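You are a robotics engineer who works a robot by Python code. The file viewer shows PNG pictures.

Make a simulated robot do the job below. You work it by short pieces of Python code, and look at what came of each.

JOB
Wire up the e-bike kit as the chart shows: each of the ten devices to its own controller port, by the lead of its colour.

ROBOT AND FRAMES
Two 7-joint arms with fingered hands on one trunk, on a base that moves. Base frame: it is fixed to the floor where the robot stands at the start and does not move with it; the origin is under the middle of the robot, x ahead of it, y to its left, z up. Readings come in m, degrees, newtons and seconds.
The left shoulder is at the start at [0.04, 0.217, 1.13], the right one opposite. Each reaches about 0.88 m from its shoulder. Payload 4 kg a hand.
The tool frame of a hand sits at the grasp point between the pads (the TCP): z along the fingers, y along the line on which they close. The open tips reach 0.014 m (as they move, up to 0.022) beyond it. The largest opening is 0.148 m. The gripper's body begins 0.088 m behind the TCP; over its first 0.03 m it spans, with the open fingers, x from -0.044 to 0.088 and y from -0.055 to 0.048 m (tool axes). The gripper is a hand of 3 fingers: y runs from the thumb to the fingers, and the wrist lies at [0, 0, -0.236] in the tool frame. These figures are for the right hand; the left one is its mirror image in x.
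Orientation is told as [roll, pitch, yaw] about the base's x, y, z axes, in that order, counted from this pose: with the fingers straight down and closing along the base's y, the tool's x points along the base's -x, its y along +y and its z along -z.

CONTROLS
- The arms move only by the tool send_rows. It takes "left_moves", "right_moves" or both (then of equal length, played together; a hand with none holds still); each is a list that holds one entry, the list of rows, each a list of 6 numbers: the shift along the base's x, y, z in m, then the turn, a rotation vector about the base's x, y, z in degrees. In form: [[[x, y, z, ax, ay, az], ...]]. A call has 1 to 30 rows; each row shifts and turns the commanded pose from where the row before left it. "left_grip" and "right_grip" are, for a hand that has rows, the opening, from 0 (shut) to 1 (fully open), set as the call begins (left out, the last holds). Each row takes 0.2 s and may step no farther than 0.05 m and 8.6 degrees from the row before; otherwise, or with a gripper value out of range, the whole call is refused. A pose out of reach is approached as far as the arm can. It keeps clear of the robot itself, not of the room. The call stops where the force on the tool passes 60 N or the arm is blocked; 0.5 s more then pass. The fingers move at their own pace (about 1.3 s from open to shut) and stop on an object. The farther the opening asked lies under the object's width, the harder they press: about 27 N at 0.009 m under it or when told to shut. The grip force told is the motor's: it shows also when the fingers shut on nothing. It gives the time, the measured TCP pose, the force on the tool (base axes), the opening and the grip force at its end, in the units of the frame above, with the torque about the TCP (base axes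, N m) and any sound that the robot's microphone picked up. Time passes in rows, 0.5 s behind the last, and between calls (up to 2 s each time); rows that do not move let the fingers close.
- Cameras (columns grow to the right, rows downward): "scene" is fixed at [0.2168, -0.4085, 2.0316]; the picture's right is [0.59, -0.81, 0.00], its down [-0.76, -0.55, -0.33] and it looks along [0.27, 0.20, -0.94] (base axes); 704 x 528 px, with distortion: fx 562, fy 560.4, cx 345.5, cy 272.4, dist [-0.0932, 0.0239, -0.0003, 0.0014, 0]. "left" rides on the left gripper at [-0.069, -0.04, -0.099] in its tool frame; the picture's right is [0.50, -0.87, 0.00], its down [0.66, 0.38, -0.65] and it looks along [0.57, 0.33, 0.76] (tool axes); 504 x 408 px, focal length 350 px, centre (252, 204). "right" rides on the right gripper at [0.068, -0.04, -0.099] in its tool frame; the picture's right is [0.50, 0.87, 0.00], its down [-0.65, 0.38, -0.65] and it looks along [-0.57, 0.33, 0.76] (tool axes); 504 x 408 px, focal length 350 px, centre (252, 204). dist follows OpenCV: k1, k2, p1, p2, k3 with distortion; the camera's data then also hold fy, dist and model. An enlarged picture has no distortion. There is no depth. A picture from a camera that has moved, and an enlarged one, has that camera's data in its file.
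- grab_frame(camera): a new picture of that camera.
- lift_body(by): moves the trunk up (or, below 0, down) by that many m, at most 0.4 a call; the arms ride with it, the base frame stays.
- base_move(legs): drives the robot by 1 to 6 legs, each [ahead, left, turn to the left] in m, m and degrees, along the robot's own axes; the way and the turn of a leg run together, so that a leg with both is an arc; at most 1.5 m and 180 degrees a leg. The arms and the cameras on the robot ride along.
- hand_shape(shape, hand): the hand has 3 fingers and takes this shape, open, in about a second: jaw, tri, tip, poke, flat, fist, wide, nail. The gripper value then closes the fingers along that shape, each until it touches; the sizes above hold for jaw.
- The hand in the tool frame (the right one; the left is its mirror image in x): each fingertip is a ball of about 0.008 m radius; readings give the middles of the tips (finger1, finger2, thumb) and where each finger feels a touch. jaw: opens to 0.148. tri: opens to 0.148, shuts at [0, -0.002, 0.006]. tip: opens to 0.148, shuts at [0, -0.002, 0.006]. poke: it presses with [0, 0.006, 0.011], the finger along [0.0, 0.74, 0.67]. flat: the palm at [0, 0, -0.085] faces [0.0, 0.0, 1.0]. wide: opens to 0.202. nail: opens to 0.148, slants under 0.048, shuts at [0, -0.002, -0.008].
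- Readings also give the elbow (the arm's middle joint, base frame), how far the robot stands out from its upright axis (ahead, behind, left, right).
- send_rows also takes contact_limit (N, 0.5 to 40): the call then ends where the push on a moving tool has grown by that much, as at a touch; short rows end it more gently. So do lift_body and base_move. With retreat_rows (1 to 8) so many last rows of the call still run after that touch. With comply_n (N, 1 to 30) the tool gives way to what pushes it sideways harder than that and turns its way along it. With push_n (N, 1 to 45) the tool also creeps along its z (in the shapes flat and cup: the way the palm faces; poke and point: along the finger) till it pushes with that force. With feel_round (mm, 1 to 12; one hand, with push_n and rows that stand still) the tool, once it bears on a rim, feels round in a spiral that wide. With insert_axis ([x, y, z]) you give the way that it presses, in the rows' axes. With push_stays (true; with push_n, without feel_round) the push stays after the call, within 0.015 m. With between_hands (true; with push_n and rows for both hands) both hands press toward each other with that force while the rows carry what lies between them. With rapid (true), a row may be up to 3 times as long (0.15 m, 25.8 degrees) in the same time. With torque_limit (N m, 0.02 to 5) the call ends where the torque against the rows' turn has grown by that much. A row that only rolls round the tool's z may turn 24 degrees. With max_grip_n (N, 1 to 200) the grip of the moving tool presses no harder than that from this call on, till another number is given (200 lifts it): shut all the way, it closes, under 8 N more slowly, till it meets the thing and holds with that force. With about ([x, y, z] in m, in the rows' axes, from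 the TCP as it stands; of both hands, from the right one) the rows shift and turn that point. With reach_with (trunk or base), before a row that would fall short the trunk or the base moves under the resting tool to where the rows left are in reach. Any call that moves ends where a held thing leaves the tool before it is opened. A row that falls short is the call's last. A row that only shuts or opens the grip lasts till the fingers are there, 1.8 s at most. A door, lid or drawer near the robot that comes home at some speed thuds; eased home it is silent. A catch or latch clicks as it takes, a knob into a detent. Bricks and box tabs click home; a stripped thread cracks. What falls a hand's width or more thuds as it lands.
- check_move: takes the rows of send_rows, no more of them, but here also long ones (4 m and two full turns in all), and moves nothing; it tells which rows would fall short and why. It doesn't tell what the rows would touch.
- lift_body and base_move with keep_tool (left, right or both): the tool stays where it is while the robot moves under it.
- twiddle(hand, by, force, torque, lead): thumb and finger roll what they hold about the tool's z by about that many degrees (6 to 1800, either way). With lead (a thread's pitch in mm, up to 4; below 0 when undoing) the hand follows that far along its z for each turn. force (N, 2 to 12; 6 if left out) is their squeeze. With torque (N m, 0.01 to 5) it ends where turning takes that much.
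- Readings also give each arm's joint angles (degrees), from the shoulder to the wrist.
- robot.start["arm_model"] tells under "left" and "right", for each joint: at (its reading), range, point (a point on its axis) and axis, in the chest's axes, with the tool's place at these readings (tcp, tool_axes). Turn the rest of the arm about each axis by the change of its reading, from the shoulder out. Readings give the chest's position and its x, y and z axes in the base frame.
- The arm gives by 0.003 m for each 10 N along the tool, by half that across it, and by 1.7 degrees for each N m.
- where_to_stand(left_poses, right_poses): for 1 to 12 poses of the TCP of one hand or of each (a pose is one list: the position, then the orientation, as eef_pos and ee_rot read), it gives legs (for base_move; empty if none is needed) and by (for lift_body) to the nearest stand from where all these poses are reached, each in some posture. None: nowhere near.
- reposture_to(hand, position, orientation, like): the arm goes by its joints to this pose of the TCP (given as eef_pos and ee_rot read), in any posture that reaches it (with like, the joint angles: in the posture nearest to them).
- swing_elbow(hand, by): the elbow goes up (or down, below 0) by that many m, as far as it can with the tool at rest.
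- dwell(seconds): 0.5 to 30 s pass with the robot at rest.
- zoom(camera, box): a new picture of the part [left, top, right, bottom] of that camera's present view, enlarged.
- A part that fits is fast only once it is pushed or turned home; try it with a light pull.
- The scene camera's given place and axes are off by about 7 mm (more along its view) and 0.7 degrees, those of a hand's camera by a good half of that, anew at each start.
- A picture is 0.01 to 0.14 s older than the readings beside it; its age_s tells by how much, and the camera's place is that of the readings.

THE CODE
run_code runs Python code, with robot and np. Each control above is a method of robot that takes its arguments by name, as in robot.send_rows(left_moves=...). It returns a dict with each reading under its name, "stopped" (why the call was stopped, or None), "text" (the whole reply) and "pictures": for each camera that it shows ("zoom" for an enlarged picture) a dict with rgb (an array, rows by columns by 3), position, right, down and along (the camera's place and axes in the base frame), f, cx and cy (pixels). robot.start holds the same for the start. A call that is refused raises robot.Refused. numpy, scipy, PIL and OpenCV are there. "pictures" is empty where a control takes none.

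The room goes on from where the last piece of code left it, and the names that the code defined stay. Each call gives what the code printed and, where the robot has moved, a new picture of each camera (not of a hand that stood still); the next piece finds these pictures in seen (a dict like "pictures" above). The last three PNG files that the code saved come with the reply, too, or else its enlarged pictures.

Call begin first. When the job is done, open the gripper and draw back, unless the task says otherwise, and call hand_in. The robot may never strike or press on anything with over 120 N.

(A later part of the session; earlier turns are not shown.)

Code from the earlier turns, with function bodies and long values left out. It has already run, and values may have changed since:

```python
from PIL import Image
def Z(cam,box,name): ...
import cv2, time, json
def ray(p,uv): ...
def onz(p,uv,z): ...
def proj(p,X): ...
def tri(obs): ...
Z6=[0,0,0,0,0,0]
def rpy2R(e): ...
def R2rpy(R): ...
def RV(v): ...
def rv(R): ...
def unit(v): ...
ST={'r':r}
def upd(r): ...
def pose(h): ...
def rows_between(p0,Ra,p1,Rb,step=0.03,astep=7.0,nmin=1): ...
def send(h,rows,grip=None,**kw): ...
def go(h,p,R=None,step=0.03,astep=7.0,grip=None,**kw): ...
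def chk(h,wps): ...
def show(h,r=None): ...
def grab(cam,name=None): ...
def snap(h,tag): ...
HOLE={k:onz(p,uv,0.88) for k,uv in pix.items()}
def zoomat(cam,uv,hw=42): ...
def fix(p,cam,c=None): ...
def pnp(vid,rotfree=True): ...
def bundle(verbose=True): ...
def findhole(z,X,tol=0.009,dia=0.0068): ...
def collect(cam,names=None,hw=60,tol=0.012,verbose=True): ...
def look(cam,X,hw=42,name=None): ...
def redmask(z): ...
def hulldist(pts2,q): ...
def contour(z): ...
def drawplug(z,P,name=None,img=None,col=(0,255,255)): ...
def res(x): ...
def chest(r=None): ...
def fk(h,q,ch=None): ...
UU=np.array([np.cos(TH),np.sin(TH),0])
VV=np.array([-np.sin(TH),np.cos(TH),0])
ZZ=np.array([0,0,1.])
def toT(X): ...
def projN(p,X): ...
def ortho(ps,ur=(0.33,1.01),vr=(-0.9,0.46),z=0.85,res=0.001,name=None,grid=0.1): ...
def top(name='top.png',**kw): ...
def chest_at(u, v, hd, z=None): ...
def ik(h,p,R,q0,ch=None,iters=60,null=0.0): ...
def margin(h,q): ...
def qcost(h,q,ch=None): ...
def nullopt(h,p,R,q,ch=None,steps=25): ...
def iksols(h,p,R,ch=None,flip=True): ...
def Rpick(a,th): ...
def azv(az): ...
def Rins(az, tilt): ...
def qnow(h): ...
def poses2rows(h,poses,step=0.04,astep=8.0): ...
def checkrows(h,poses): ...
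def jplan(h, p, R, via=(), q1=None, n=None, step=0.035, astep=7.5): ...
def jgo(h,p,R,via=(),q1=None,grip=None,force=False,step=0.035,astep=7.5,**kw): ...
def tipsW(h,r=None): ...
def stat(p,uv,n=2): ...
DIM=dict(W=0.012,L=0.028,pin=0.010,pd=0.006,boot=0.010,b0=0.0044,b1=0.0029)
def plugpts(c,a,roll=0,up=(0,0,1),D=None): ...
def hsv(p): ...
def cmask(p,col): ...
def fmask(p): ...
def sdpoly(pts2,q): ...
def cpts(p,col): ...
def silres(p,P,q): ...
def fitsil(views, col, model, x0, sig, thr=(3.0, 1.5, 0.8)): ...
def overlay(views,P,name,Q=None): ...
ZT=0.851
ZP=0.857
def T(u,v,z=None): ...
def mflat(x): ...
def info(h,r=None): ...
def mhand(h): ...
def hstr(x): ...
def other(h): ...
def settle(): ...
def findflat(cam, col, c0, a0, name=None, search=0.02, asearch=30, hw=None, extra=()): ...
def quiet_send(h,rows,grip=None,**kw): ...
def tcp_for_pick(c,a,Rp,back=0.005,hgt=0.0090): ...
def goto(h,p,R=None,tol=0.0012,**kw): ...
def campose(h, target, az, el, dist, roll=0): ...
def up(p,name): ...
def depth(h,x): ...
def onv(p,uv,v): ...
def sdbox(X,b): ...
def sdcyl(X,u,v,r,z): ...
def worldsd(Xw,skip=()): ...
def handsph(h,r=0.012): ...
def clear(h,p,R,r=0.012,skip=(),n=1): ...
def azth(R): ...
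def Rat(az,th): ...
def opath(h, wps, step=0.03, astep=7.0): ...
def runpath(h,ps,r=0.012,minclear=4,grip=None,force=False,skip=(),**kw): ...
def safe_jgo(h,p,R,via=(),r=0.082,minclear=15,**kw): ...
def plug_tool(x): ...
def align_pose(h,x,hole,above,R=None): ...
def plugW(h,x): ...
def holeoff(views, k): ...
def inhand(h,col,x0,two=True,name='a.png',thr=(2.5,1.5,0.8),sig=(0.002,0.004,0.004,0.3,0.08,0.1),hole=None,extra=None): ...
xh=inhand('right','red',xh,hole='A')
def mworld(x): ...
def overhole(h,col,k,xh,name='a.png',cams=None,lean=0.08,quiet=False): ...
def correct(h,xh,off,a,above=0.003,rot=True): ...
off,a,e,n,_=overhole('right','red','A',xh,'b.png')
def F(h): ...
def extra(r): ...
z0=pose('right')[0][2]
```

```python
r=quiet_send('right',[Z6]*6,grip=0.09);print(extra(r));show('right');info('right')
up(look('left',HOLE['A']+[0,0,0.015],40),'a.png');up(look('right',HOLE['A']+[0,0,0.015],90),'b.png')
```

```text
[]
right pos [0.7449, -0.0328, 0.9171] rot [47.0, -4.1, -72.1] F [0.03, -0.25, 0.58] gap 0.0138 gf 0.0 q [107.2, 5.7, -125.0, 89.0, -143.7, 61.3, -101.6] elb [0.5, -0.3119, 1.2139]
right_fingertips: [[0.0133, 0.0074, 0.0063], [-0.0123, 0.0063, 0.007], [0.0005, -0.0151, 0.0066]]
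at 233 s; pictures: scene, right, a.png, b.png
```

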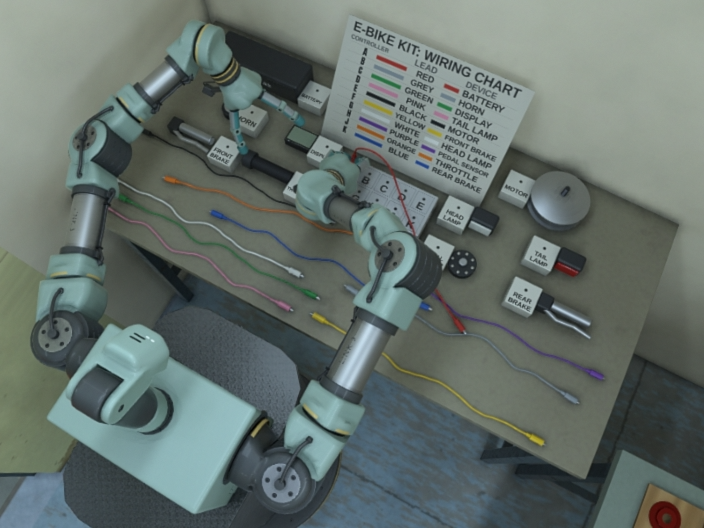

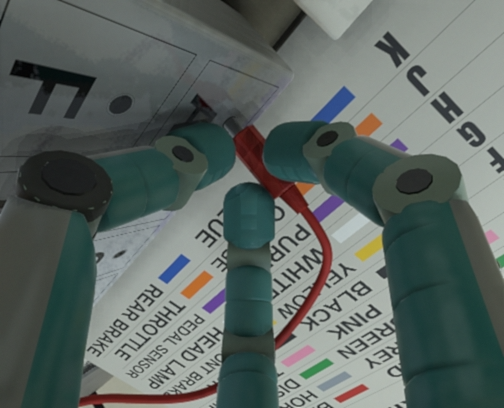

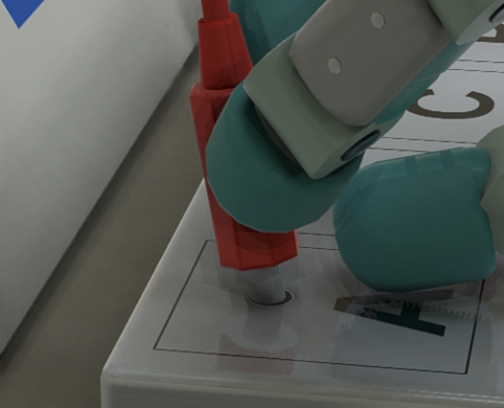

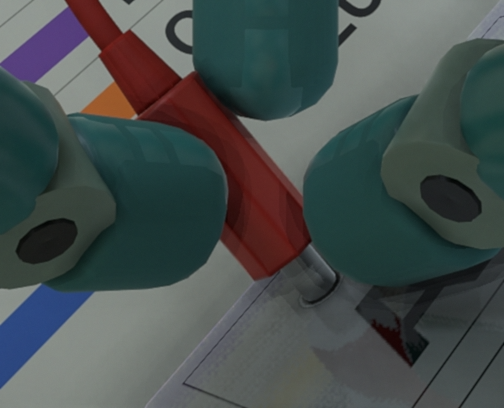

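```python
off,a,e,n,offs=overhole('right','red','A',np.array([0,0.003,0.011,np.radians(35),0,0]),None,lean=0.2)
err=np.array([-2.6,1.8,-0.5])@np.array([UU,VV,ZZ])/1000   # reading frame: where the hole seems to be
def chuck_pose(k,az,tilt,hgt,err=0):
    R=Rat(az,-tilt); return HOLE[k]+err+ZZ*hgt-R@np.array([0,0,0.0075]),R
for tilt in (10,15,20,25):
    p,R=chuck_pose('A',190,tilt,0.026,err); print(tilt,clear('right',p,R,0.02,n=2),checkrows('right',opath('right',[(p,190,-tilt)])))
```

```text
holes seen [False, False] tip-hole (u,v,z mm) [-2.7  0.8 -2.7] lean [-10.8   3.1] err 0.13 [120, 124]
10 [(14.8, 'ctrl', 'th0'), (35.0, 'display', 'f10')] (False, 'right hand would fall short: row 6 (row 6: joint 7 at its end (1 is at the shoulder); short by 0.002 m and 3.0 degrees; another posture of the arm reaches the last pose; with reach_with the robot looks for a place from which the rows are in reach)')
15 [(13.1, 'ctrl', 'th0'), (35.7, 'display', 'f10')] (True, 'every row is in reach')
20 [(11.4, 'ctrl', 'th0'), (36.3, 'display', 'f10')] (True, 'every row is in reach')
25 [(9.7, 'ctrl', 'th0'), (37.0, 'display', 'f10')] (True, 'every row is in reach')
at 233 s; pictures: scene, 654_zoom.png, 657_zoom.png
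```

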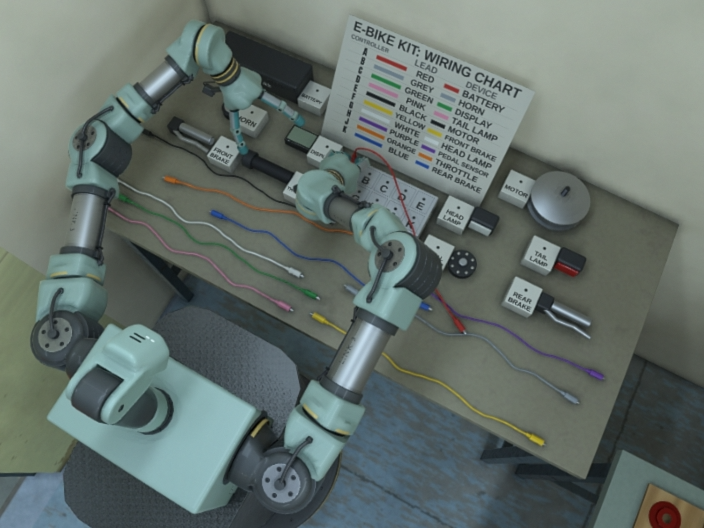

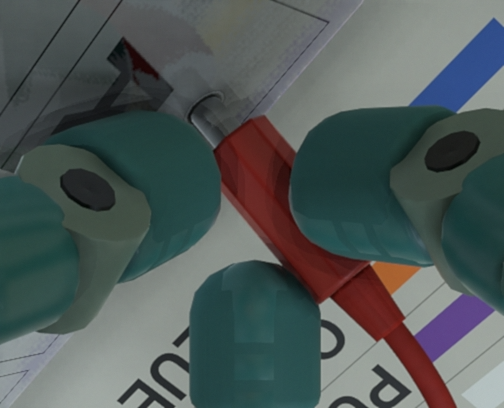

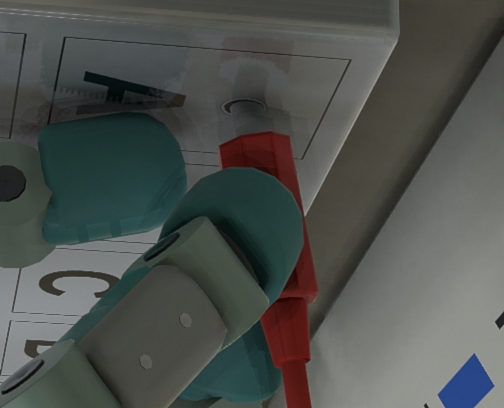

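```python
p0,Ra=pose('right')
p,R=chuck_pose('A',190,15,0.027,err+0.003*UU)
quiet_send('right',[[0,0,0.003,0,0,0],Z6])
quiet_send('right',[Z6]*3,grip=0.15)
print(runpath('right',opath('right',[(p,190,-15)],astep=5),r=0.019,minclear=2));show('right');info('right')
up(look('left',HOLE['A']+[0,0,0.02],40),'a.png');up(look('right',HOLE['A']+[0,0,0.02],90),'b.png')
```

```text
PATH REFUSED (1.9, 'ctrl', 'th1') every row is in reach
False
right pos [0.7435, -0.0329, 0.9192] rot [47.0, -4.1, -72.1] F [0.02, 0.15, 0.22] gap 0.0222 gf 0.0 q [107.6, 5.7, -124.9, 89.3, -143.4, 61.4, -101.7] elb [0.4978, -0.3116, 1.2173]
right_fingertips: [[0.0164, 0.0084, 0.0063], [-0.0176, 0.0097, 0.0062], [-0.0008, -0.0194, 0.0059]]
at 235 s; pictures: scene, right, a.png, b.png
```

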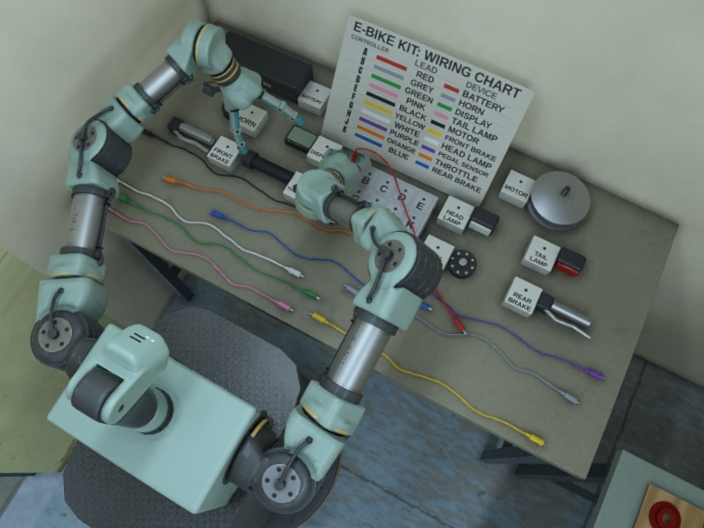

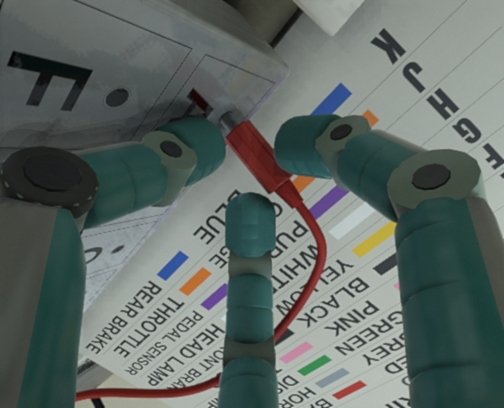

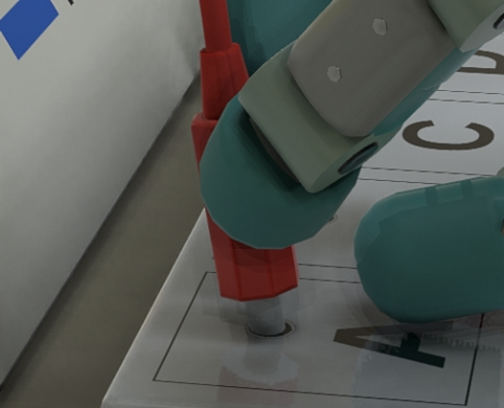

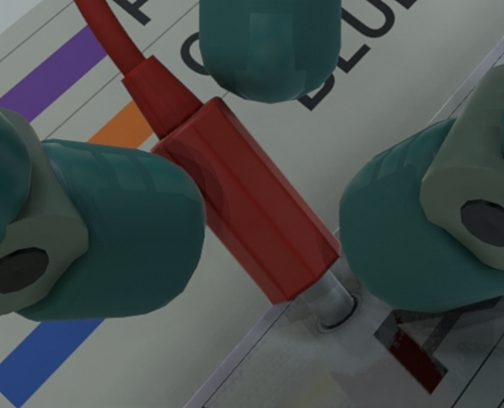

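```python
print(runpath('right',opath('right',[(p,190,-15)],astep=5),r=0.019,minclear=1));show('right');info('right')
up(look('left',HOLE['A']+[0,0,0.02],40),'a.png');up(look('right',HOLE['A']+[0,0,0.02],90),'b.png')
```

```text
True
right pos [0.7533, -0.0243, 0.9258] rot [15.1, 0.1, -71.9] F [-0.26, -0.08, -0.01] gap 0.0224 gf 0.0 q [102.6, -4.6, -117.4, 44.0, -92.1, 79.8, -167.6] elb [0.4918, -0.2438, 1.1891]
right_fingertips: [[0.0164, 0.0084, 0.0063], [-0.0163, 0.0101, 0.0058], [-0.0008, -0.0194, 0.0059]]
at 239 s; pictures: scene, right, a.png, b.png
```

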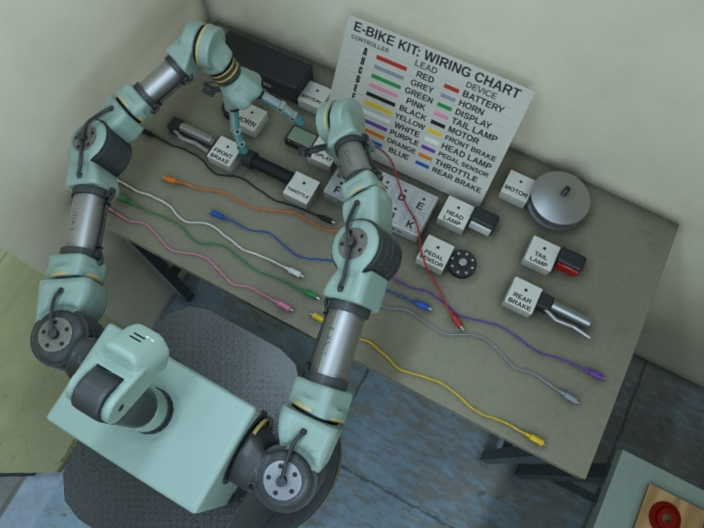

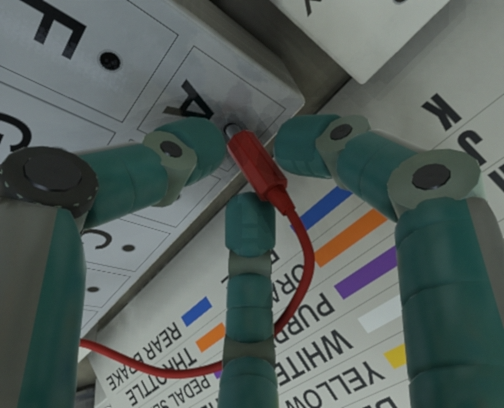

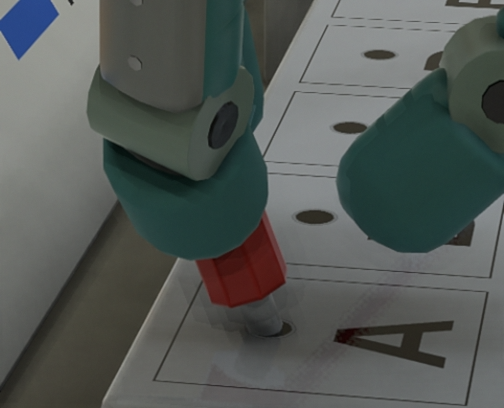

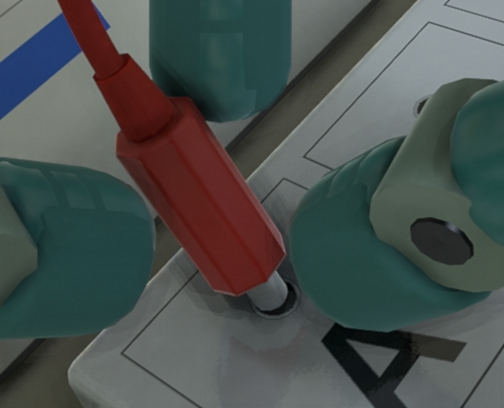

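```python
def fitworld(views,col,x0,sig=(0.005,0.005,0.005,0.25,0.25,0.4),thr=(4,2.5,1.5,0.8),name='a.png'):
    x,e,n,Q=fitsil(views,col,mworld,x0,sig,thr)
    if name: Image.fromarray(np.hstack([np.ascontiguousarray(drawplug(p_,plugpts(*mworld(x)))[::-1,::-1]) for p_ in views])).save(name)
    return x,e,n
ST['upref']=-UU
vs=[look('right',HOLE['A']+[0,0,0.02],90),look('left',HOLE['A']+[0,0,0.02],40)]
x,e,n=fitworld(vs,'red',np.r_[HOLE['A']+err+[0,0,-0.002],np.radians(-20),0,0])
c,a=mworld(x)[:2]; print(toT(x[:3]-HOLE['A'])*1000,np.degrees(x[3:]),e,n)
p,R=pose('right'); print('plug centre in tool',R.T@(c-p)*1000,'axis',R.T@a)
```

```text
[-2.6711  2.7379 -0.9657] [-19.0527  -2.7482 -20.4389] 0.1164119238730643 [169, 68]
plug centre in tool [ 0.1183  1.8377 14.7831] axis [ 0.0109 -0.5636  0.826 ]
at 240 s; pictures: a.png
```

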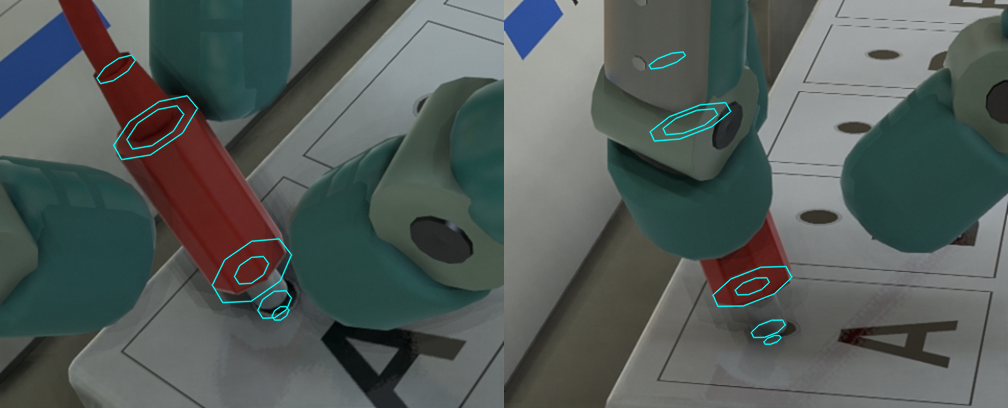

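```python
d=R@np.array([0,0.0075,0.001])
quiet_send('right',[[float(v) for v in np.r_[d/2,0,0,0]]]*2+[Z6])
r=quiet_send('right',[Z6]*10,grip=0.0,max_grip_n=6);print(extra(r));show('right');info('right')
vs=[look('right',HOLE['A']+[0,0,0.02],90),look('left',HOLE['A']+[0,0,0.02],40)]
x,e,n=fitworld(vs,'red',x)
c,a=mworld(x)[:2]; print(toT(x[:3]-HOLE['A'])*1000,np.degrees(x[3:]),e,n)
p,R=pose('right'); print('plug centre in tool',R.T@(c-p)*1000,'axis',R.T@a)
```

```text
[]
right pos [0.7604, -0.0221, 0.9277] rot [15.1, 0.1, -71.9] F [0.21, -0.2, 0.14] gap 0.0015 gf 6.5 q [101.7, -6.3, -117.4, 39.1, -91.5, 81.2, -171.1] elb [0.49, -0.2321, 1.1841]
right_fingertips: [[0.0091, 0.0054, 0.0051], [-0.0088, 0.0056, 0.0053], [-0.0001, -0.0015, 0.0054]]
[-2.6711  2.7379 -0.9657] [-19.0527  -2.7482 -20.4389] nan [0, 0]
plug centre in tool [ 0.2296 -5.8329 14.6816] axis [ 0.0109 -0.5636  0.826 ]
at 244 s; pictures: scene, right, a.png
```

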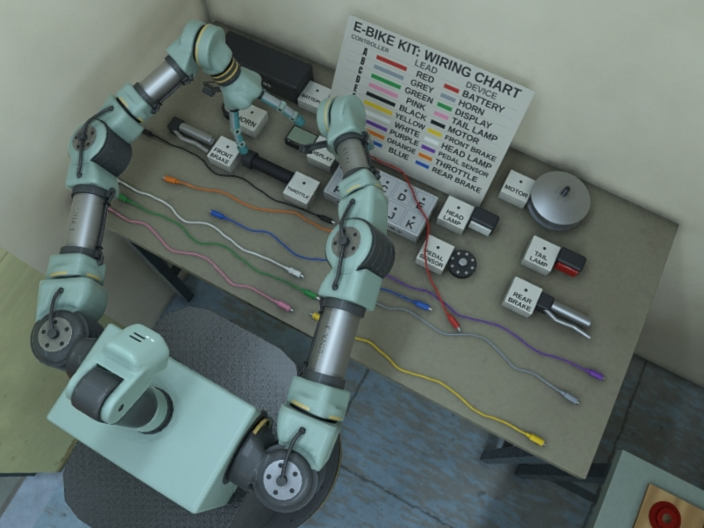

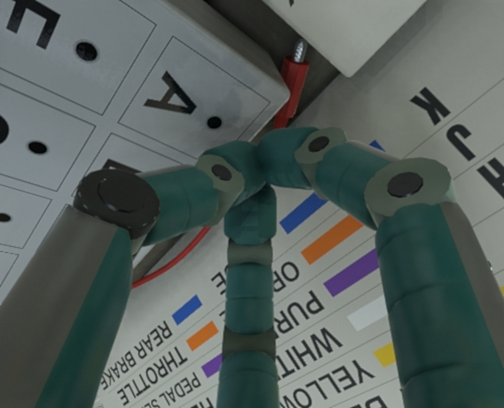

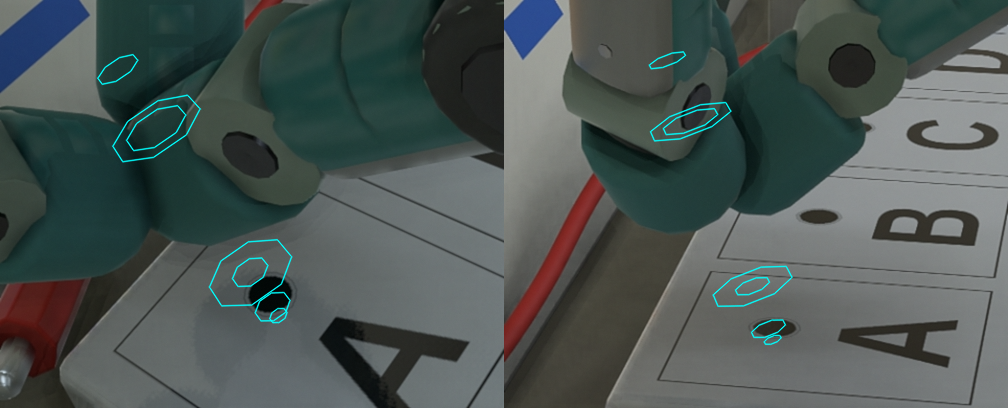

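```python
quiet_send('right',[[0,0,0.02,0,0,0]]*2,grip=0.3)
print(runpath('right',opath('right',[(T(0.66,-0.17,1.0),190,-20),(T(0.52,-0.25,1.05),150,0)]),r=0.03));show('right')
print(safe_jgo('left',*campose('left',T(0.6,-0.2,0.87),-85,30,0.48)));show('left')
print(runpath('right',opath('right',[(T(0.45,-0.60,1.08),110,0)]),r=0.03));show('right')
top(ur=(0.33,0.95),vr=(-0.9,0.1));
```

```text
True
right pos [0.5534, -0.1729, 1.0513] rot [0.3, -0.1, -111.6] F [0.29, 0.25, -0.18] gap 0.0436 gf 0.1 q [126.8, 24.2, -112.7, 99.8, -87.2, 95.8, -113.7] elb [0.445, -0.4315, 1.3216]
True
left pos [0.5518, 0.1854, 1.038] rot [9.4, 16.3, 134.4] F [0.15, 0.21, 0.08] gap 0.1476 gf 0.1 q [98.0, 51.7, -75.9, 92.5, -111.1, 117.3, 41.3] elb [0.2976, 0.3825, 1.1636]
True
right pos [0.5274, -0.5338, 1.0768] rot [-0.3, -0.1, -152.2] F [0.36, 0.26, -0.27] gap 0.0436 gf 0.0 q [146.0, 69.9, -126.0, 100.7, -117.3, 131.0, -130.3] elb [0.2887, -0.6639, 1.2384]
at 257 s; pictures: scene, right, left, top.png
```

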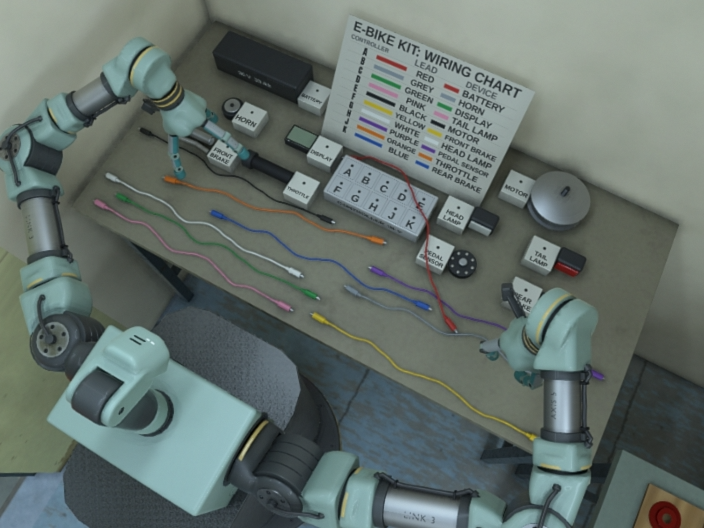

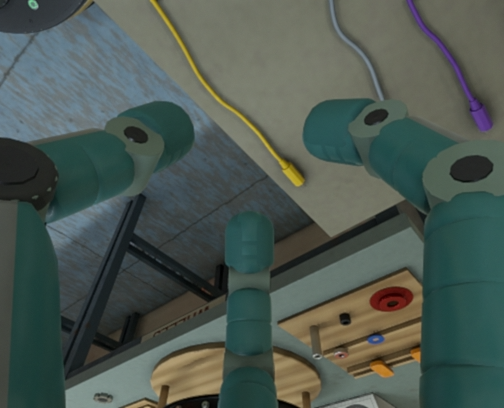

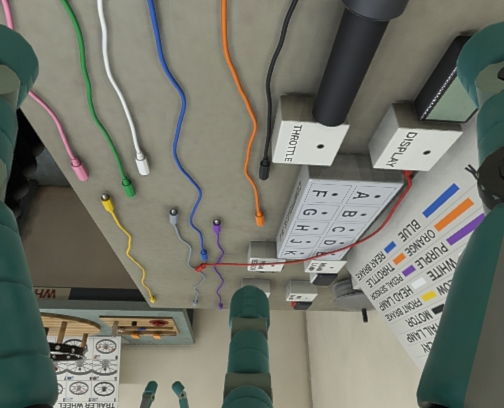

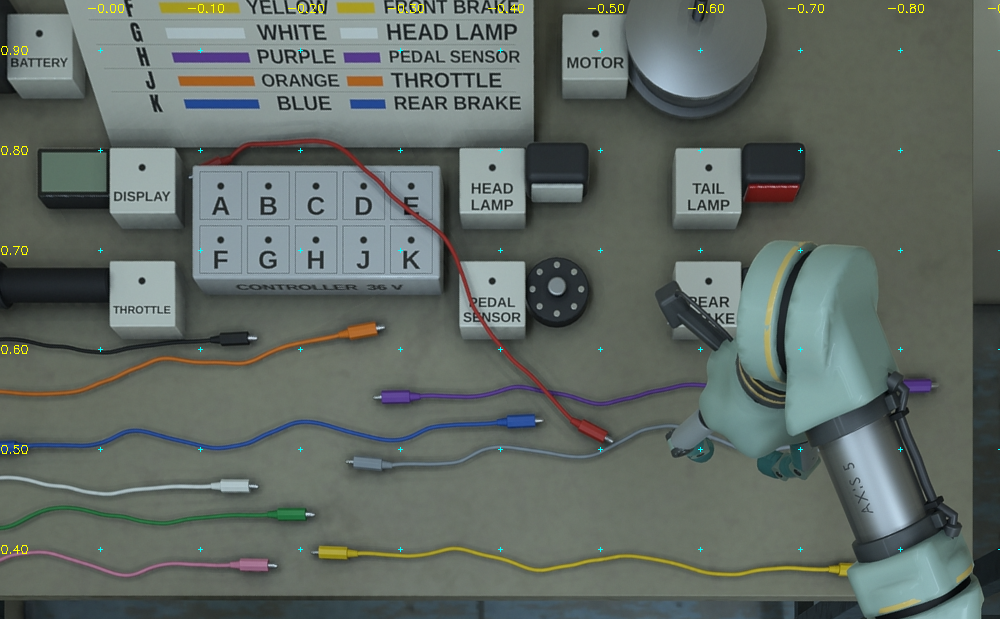

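```python
def elb(h): return toT(ST['r'][h+'_elbow'])
print(safe_jgo('left',*campose('left',T(0.41,-0.235,0.87),-100,20,0.30)));show('left');print(elb('left'))
r=upd(robot.hand_shape(shape='nail',hand='right'))
c,a=T(0.398,-0.235,ZP),VV
c,a=findflat('left','yellow',c,a,None)[:2]
azp=np.degrees(np.arctan2(a@VV,a@UU));TH_=30
R=Rat(azp,TH_); pg=np.r_[c[:2],ZT+0.009]-a*0.007-R@np.array([0,0.007,-0.008])
print(runpath('right',opath('right',[(T(0.42,-0.35,0.98),100,25),(pg+[0,0,0.022],azp,TH_)]),r=0.03,grip=0.25,minclear=-10));show('right')
c,a=findflat('right','yellow',c,a,'a.png',search=0.006,asearch=10)[:2]
up(look('left',c+[0,0,0.015],80),'b.png')
```

```text
True
left pos [0.4442, -0.0112, 0.9236] rot [14.9, 24.7, 121.3] F [0.24, 0.15, 0.43] gap 0.1476 gf 0.1 q [73.7, 43.5, -67.3, 126.0, -112.3, 94.2, 72.1] elb [0.3324, 0.3502, 1.0586]
[0.3779 0.3005 1.0586]
yellow score 29/30 T [ 0.3957 -0.2318] ang 87.1 err 0.16 [126] moved [-2.7  2.8]
True
right pos [0.4235, -0.1732, 0.8781] rot [-30.1, 0.0, -175.1] F [-0.07, 0.24, 0.01] gap 0.0378 gf 0.1 q [95.8, 48.8, -106.7, 139.8, -115.2, 57.4, -10.2] elb [0.4395, -0.5642, 1.1404]
yellow score 28/30 T [ 0.396  -0.2331] ang 87.8 err 0.21 [198] moved [ 0.4 -1.2]
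at 266 s; pictures: scene, right, left, a.png, b.png
```

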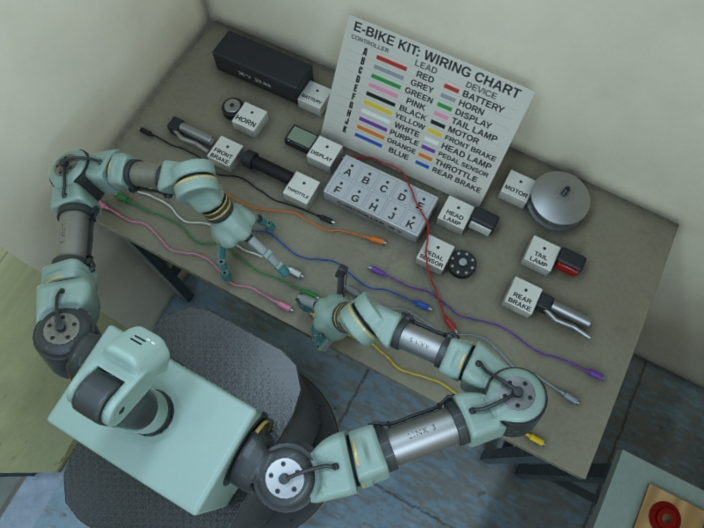

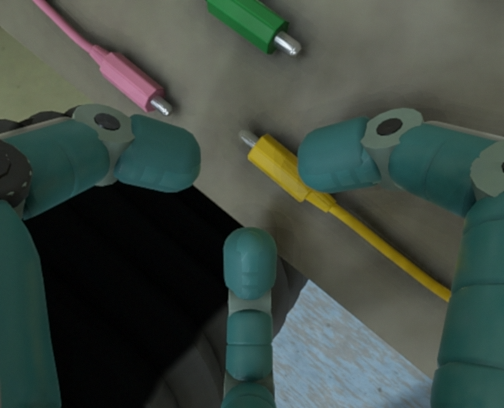

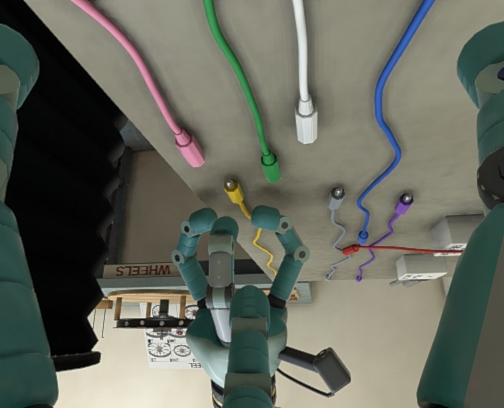

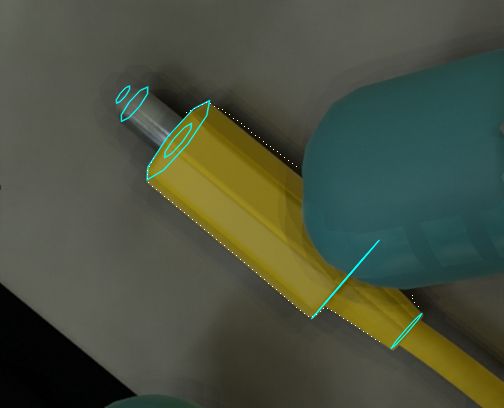

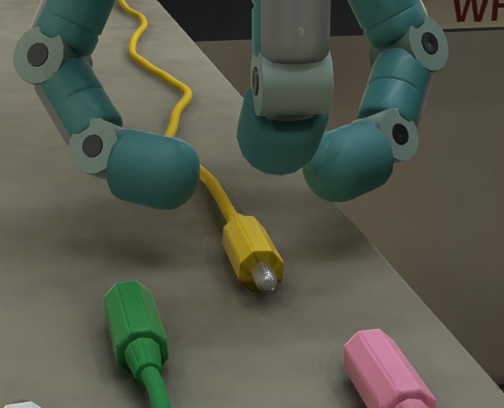

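```python
azp=np.degrees(np.arctan2(a@VV,a@UU))
R=Rat(azp,TH_); pg=np.r_[c[:2],ZT+0.009]-a*0.008-R@np.array([0,0.007,-0.008])
go('right',pg+[0,0,0.016],R,grip=0.145);settle()
r=quiet_send('right',[[0,0,-0.003,0,0,0]]*4+[[0,0,-0.001,0,0,0]]*9,contact_limit=3.0);print(r['stopped']);show('right');info('right');print(tipsW('right'))
up(look('left',c+[0,0,0.008],60),'a.png')
r=quiet_send('right',[Z6]*10,grip=0.0,max_grip_n=5,push_n=3,insert_axis=[0,0,-1]);print(extra(r));show('right');info('right');print(tipsW('right'))
up(look('left',c+[0,0,0.008],60),'b.png')
xh=inhand('right','yellow',[0,0.002,-0.001,np.radians(30),0,0],name='c.png',thr=(4,2.5,1.5,0.8));depth('right',xh)
```

```text
stopped in row 11 (right hand): the force on the tool changed by as much as was asked; the commanded pose now lies on the row's line, as far along as the tool got
right pos [0.425, -0.1747, 0.8561] rot [-30.0, 0.0, -174.1] F [0.4, -1.0, 2.2] gap 0.0213 gf 0.1 q [92.7, 48.5, -108.1, 138.1, -117.6, 56.1, -11.8] elb [0.4412, -0.564, 1.125]
right_fingertips: [[0.0162, 0.009, -0.0088], [-0.016, 0.0096, -0.0071], [-0.0002, -0.0186, -0.0081]]
right_touch: [[0.0166, 0.0157, -0.0009], -, -]
[[ 0.4424 -0.1852  0.8592]
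 [ 0.4103 -0.1881  0.8574]
 [ 0.4236 -0.1627  0.8724]]
[]
right pos [0.4252, -0.1727, 0.855] rot [-30.1, 0.0, -174.1] F [0.44, -0.19, 3.44] gap 0.0142 gf 5.2 q [92.5, 48.4, -108.1, 138.1, -117.9, 56.0, -11.7] elb [0.4401, -0.5634, 1.1242]
right_fingertips: [[0.0127, 0.0058, -0.0097], [-0.0138, 0.0072, -0.0088], [-0.0005, -0.0153, -0.0085]]
right_touch: [[0.0057, 0.0075, -0.0055], [-0.0071, 0.0074, -0.0059], [0.0003, -0.0104, -0.0027]]
[[ 0.4388 -0.1812  0.8605]
 [ 0.4126 -0.1847  0.859 ]
 [ 0.4238 -0.1638  0.87  ]]
c(mm) [ 3.1  3.2 -7.8] th 45.4 side -10.1 roll 9 err 0.22 [165, 28]
tips rel plug: axial -3.3, off-axis -1.3 touch [array([-1.1, -4.9]), array([-2.1, -4.8])]
at 274 s; pictures: scene, right, a.png, b.png, c.png
```

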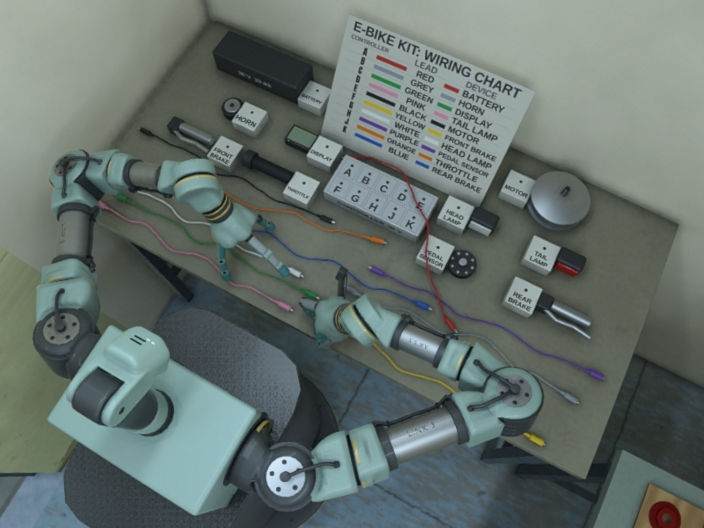

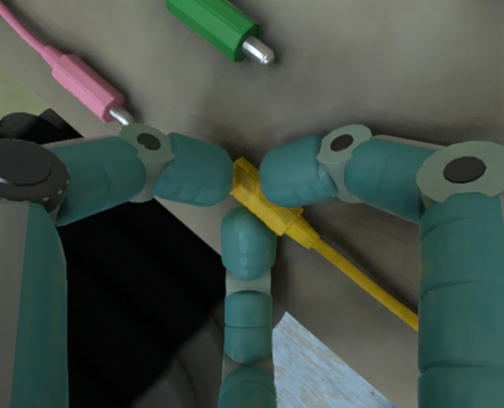

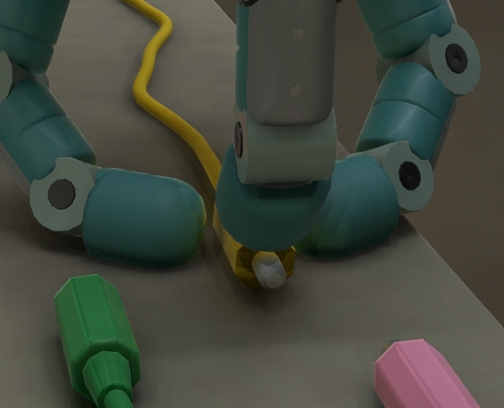

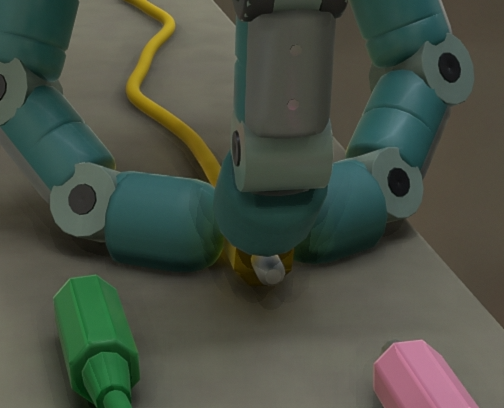

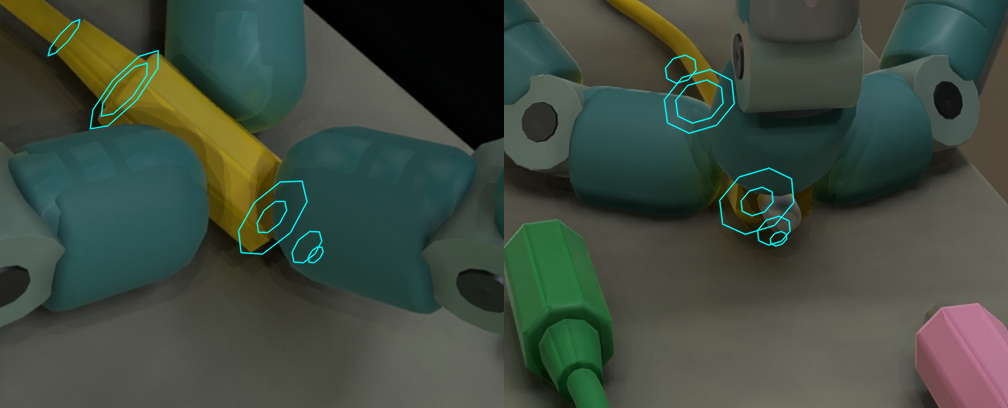

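```python
for i in range(5):
    r=quiet_send('right',[[0,0,0.002,0,0,0]]*2+[Z6]*3);print(extra(r),r['right_finger_gap'],r['right_gripper_force'],r['right_fingertips'],r.get('right_touch'))
settle()
c2=tipsW('right').mean(0)
up(look('left',c2,60),'a.png');up(look('right',c2,100),'b.png')
```

```text
[] 0.0138 4.5 [[0.0118, 0.0071, -0.0081], [-0.0138, 0.0072, -0.0088], [0.0001, -0.0143, -0.009]] [[0.005, 0.0084, -0.0053], [-0.0056, 0.0088, -0.0048], [0.0004, -0.0094, -0.0023]]
[] 0.0138 4.8 [[0.0118, 0.0071, -0.0081], [-0.0124, 0.0081, -0.0085], [0.0001, -0.0143, -0.009]] [[0.0051, 0.0084, -0.0049], [-0.0052, 0.0092, -0.0049], [0.0014, -0.0087, -0.0021]]
[] 0.0138 4.7 [[0.0118, 0.0071, -0.0081], [-0.0124, 0.0081, -0.0085], [0.0001, -0.0143, -0.009]] [[0.0053, 0.0077, -0.0043], [-0.0061, 0.0087, -0.0044], [0.0007, -0.0096, -0.0018]]
[] 0.0138 5.2 [[0.0118, 0.0071, -0.0081], [-0.0124, 0.0081, -0.0085], [0.0001, -0.0143, -0.009]] [[0.0054, 0.0076, -0.005], [-0.0063, 0.0086, -0.0052], [0.0016, -0.0093, -0.0021]]
[] 0.0138 5.6 [[0.0118, 0.0071, -0.0081], [-0.0124, 0.0081, -0.0085], [0.0001, -0.0143, -0.009]] [[0.0047, 0.0083, -0.0055], [-0.006, 0.0087, -0.0043], [0.0011, -0.0089, -0.0016]]
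at 280 s; pictures: scene, right, a.png, b.png
```

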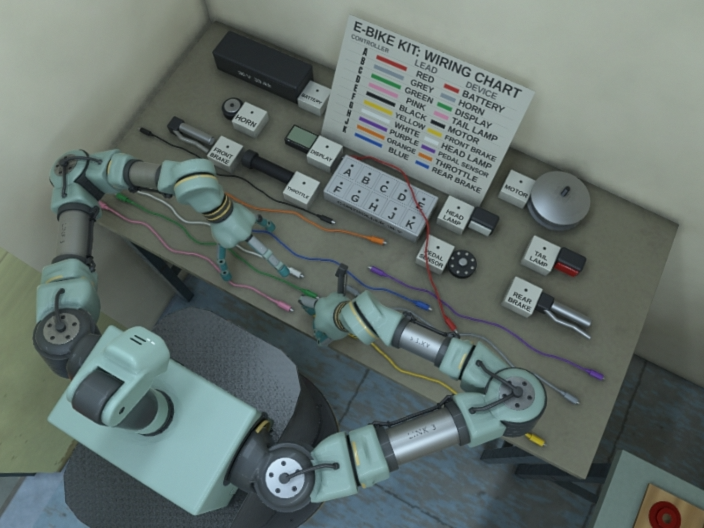

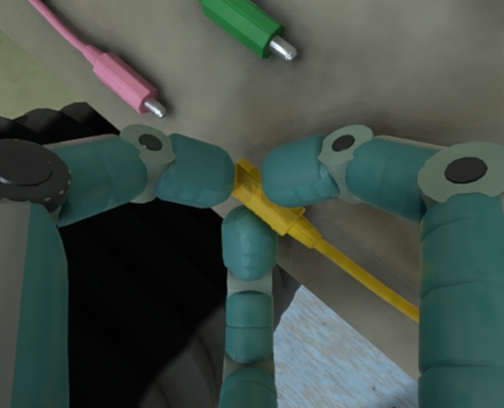

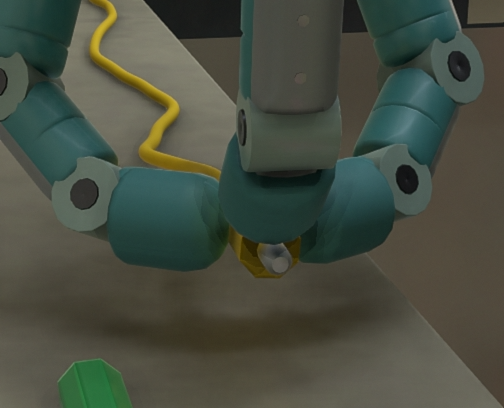

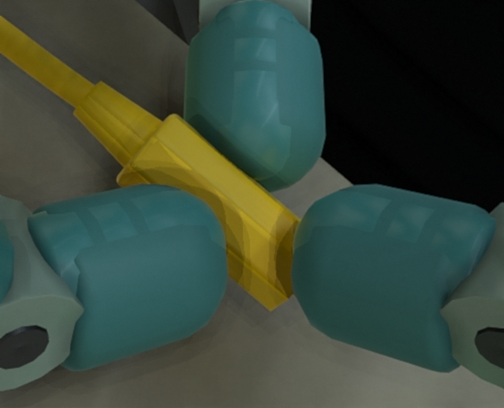

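```python
def azof(a): return float(np.degrees(np.arctan2(a@VV,a@UU)))
def nail_pick(h,col,c,a,th=35,back=0.010,gn=5,az=None,name=None):
    # the hand hovers near the plug already
    for it in range(2):
        azp=azof(a); azp+=360*np.round((azth(pose(h)[1])[0]-azp)/360)
        R=Rat(azp,th); pg=np.r_[c[:2],ZT+0.009]-a*back-R@np.array([0,0.007,-0.008])
        if it==1: break
        go(h,pg+[0,0,0.017],R,grip=0.25);settle()
        c,a=findflat(h,col,c,a,name,search=0.007,asearch=15)[:2]
    go(h,pg+[0,0,0.016],R,grip=0.145);settle()
    r=quiet_send(h,[[0,0,-0.003,0,0,0]]*4+[[0,0,-0.001,0,0,0]]*9,contact_limit=2.5)
    print('down',bool(r['stopped']),'tips z',np.round((tipsW(h)[:,2]-ZT)*1000,1),r.get(h+'_touch'))
    r=quiet_send(h,[Z6]*9,grip=0.0,max_grip_n=gn,push_n=3,insert_axis=[0,0,-1])
    print('shut',extra(r),r[h+'_finger_gap'],r[h+'_gripper_force'],r[h+'_fingertips'],r.get(h+'_touch'),'tips z',np.round((tipsW(h)[:,2]-ZT)*1000,1))
    return c,a
r=quiet_send('right',[[0,0,-0.003,0,0,0]]*5+[[0,0,-0.001,0,0,0]]*8,contact_limit=1.5);print(r['stopped'])
quiet_send('right',[Z6]*5,grip=0.25);send('right',[[0,0,0.008,0,0,0]]*2);settle()
c,a=findflat('right','yellow',c,a,None,search=0.01,asearch=15)[:2]
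c,a=nail_pick('right','yellow',c,a)
up(look('right',c,100),'a.png')
for i in range(5):
    r=quiet_send('right',[[0,0,0.002,0,0,0]]*2+[Z6]*3);print(extra(r),r['right_finger_gap'],r['right_gripper_force'],r['right_fingertips'],r.get('right_touch'))
settle()
c2=tipsW('right').mean(0)
up(look('left',c2,60),'b.png');up(look('right',c2,100),'c.png')
```

```text
stopped in row 11 (right hand): the force on the tool changed by as much as was asked; the commanded pose now lies on the row's line, as far along as the tool got
yellow score 30/30 T [ 0.3967 -0.2357] ang 88.4 err 0.27 [195] moved [ 1.1 -2.5]
yellow score 30/30 T [ 0.3962 -0.2368] ang 90.7 err 0.41 [219] moved [-0.3 -1.2]
down True tips z [ 9.  10.2 25.3] [None, [-0.0337, 0.0255, -0.0077], None]
shut [] 0.0117 4.5 [[0.0128, 0.0053, -0.0077], [-0.0132, 0.0058, -0.0081], [0.0001, -0.0107, -0.0104]] [[0.0063, 0.0072, -0.0014], [-0.0061, 0.007, -0.0017], [-0.0002, -0.0047, -0.0029]] tips z [ 9.4  9.4 20.8]
[] 0.0116 5.4 [[0.0128, 0.0053, -0.0077], [-0.0125, 0.0052, -0.0073], [-0.0008, -0.013, -0.0086]] [[0.0064, 0.0075, -0.0017], [-0.0062, 0.0069, -0.0018], [-0.0001, -0.0054, -0.0024]]
[] 0.0106 5.0 [[0.0128, 0.0053, -0.0077], [-0.0125, 0.0052, -0.0073], [-0.0008, -0.013, -0.0086]] [[0.0055, 0.0078, -0.0019], [-0.0068, 0.0072, -0.0022], [-0.0001, -0.0064, -0.0003]]
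[] 0.0112 5.1 [[0.0128, 0.0053, -0.0077], [-0.0125, 0.0052, -0.0073], [0.0002, -0.0108, -0.0099]] [[0.0061, 0.0072, -0.0022], [-0.0063, 0.0071, -0.002], [-0.0004, -0.0049, -0.0029]]
[] 0.0112 5.0 [[0.0128, 0.0053, -0.0077], [-0.0125, 0.0052, -0.0073], [0.0002, -0.0108, -0.0099]] [[0.006, 0.0072, -0.0022], [-0.0064, 0.0065, -0.0018], [-0.0006, -0.0049, -0.0026]]
[] 0.0116 4.8 [[0.0128, 0.0053, -0.0077], [-0.0125, 0.0052, -0.0073], [0.0, -0.0098, -0.0106]] [[0.0055, 0.0065, -0.0018], [-0.0059, 0.0066, -0.0021], [0.0001, -0.0041, -0.0024]]
at 302 s; pictures: scene, right, a.png, b.png, c.png
```

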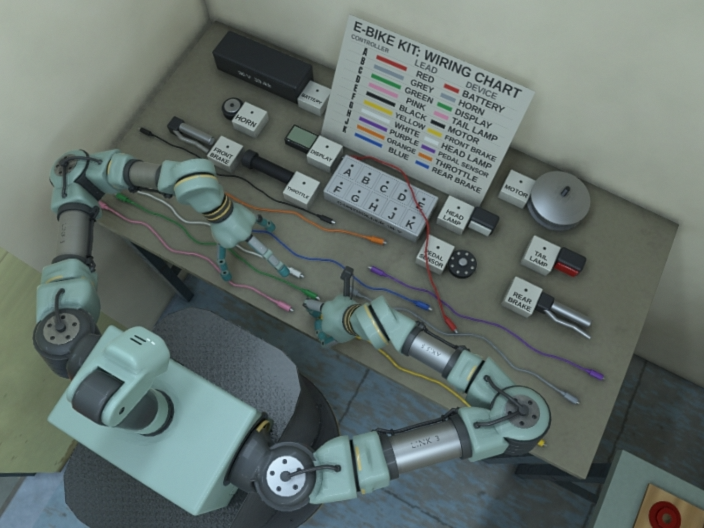

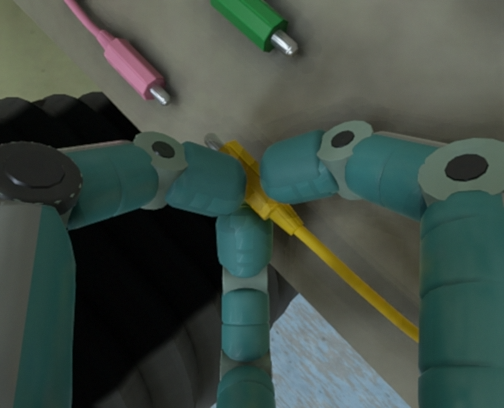

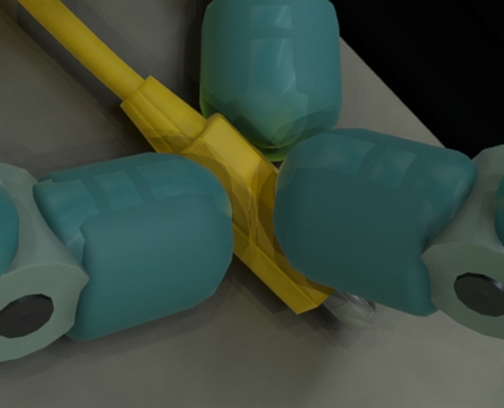

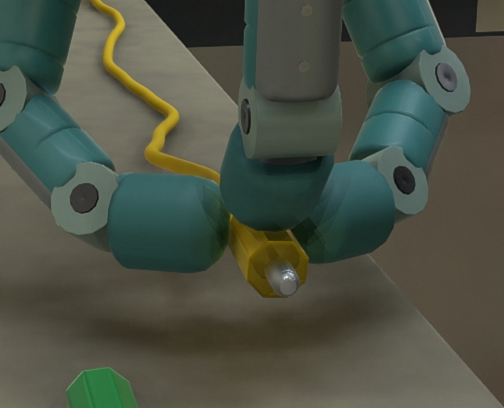

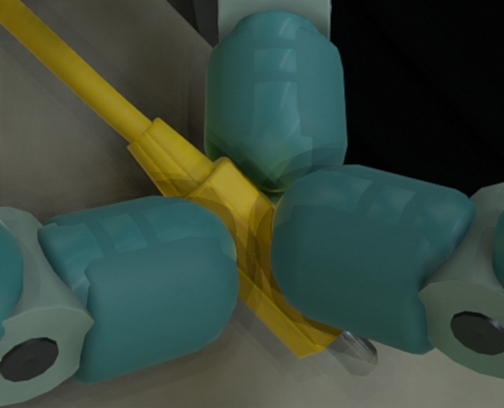

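```python
_cmask0=cmask
def cmask(p,col):
    m=_cmask0(p,col)
    if col in ('grey','white','black') or m.sum()<200: return m
    H,S_,V,im=hsv(p); k=m>0
    vm=np.percentile(V[k],60); sm=np.median(S_[k&(V>0.7*vm)])
    m=(k&(V>0.5*vm)&(S_>0.72*sm)).astype(np.uint8)
    return cv2.morphologyEx(m,cv2.MORPH_OPEN,np.ones((3,3),np.uint8))
def grasp(h):
    r=ST['r']; print('gap',r[h+'_finger_gap'],'gf',r[h+'_gripper_force'],'tips',np.round(np.array(r[h+'_fingertips'])*1000,1).tolist(),'touch',[None if t is None else np.round(np.array(t)*1000,1).tolist() for t in (r.get(h+'_touch') or [])])
xh=inhand('right','yellow',[0,-0.001,0.001,np.radians(37),0,0],name='a.png',thr=(3,2,1.2,0.8),sig=(0.001,0.004,0.004,0.15,0.05,0.1));depth('right',xh)
for gn in (10,16):
    r=quiet_send('right',[Z6]*6,grip=0.0,max_grip_n=gn);print(extra(r));grasp('right')
    xh=inhand('right','yellow',xh,name=f'b{gn}.png',thr=(3,2,1.2,0.8),sig=(0.001,0.004,0.004,0.25,0.05,0.1));depth('right',xh)
```

```text
c(mm) [-1.2 -1.   3.5] th 28.5 side 7.2 roll 0 err 0.34 [120, 99]
tips rel plug: axial -10.7, off-axis 6.6 touch [array([-9.8,  1.3]), array([-9.9,  1.2])]
[]
gap 0.0093 gf 9.9 tips [[12.3, 4.6, -7.7], [-12.5, 5.2, -7.3], [-0.3, -8.1, -12.3]] touch [[5.2, 6.2, -1.8], [-6.4, 6.1, -2.1], [-0.2, -1.7, -5.3]]
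c(mm) [-1.3 -1.4  3.9] th 31.1 side 7.6 roll 3 err 0.33 [114, 103]
tips rel plug: axial -11.6, off-axis 6.7 touch [array([-9.8,  1.2]), array([-9.1,  1.5])]
[]
gap 0.0084 gf 15.7 tips [[12.0, 6.2, -8.1], [-12.5, 5.2, -7.3], [0.5, -7.4, -11.1]] touch [[5.7, 8.5, -1.5], [-5.9, 5.4, -1.3], [-0.4, -1.8, -5.1]]
c(mm) [-0.8 -1.   3.9] th 37.4 side 8.9 roll 7 err 0.25 [113, 106]
tips rel plug: axial -12.3, off-axis 5.2 touch [array([-9.9, -1.6]), array([-8.,  0.])]
at 306 s; pictures: scene, a.png, b10.png, b16.png
```

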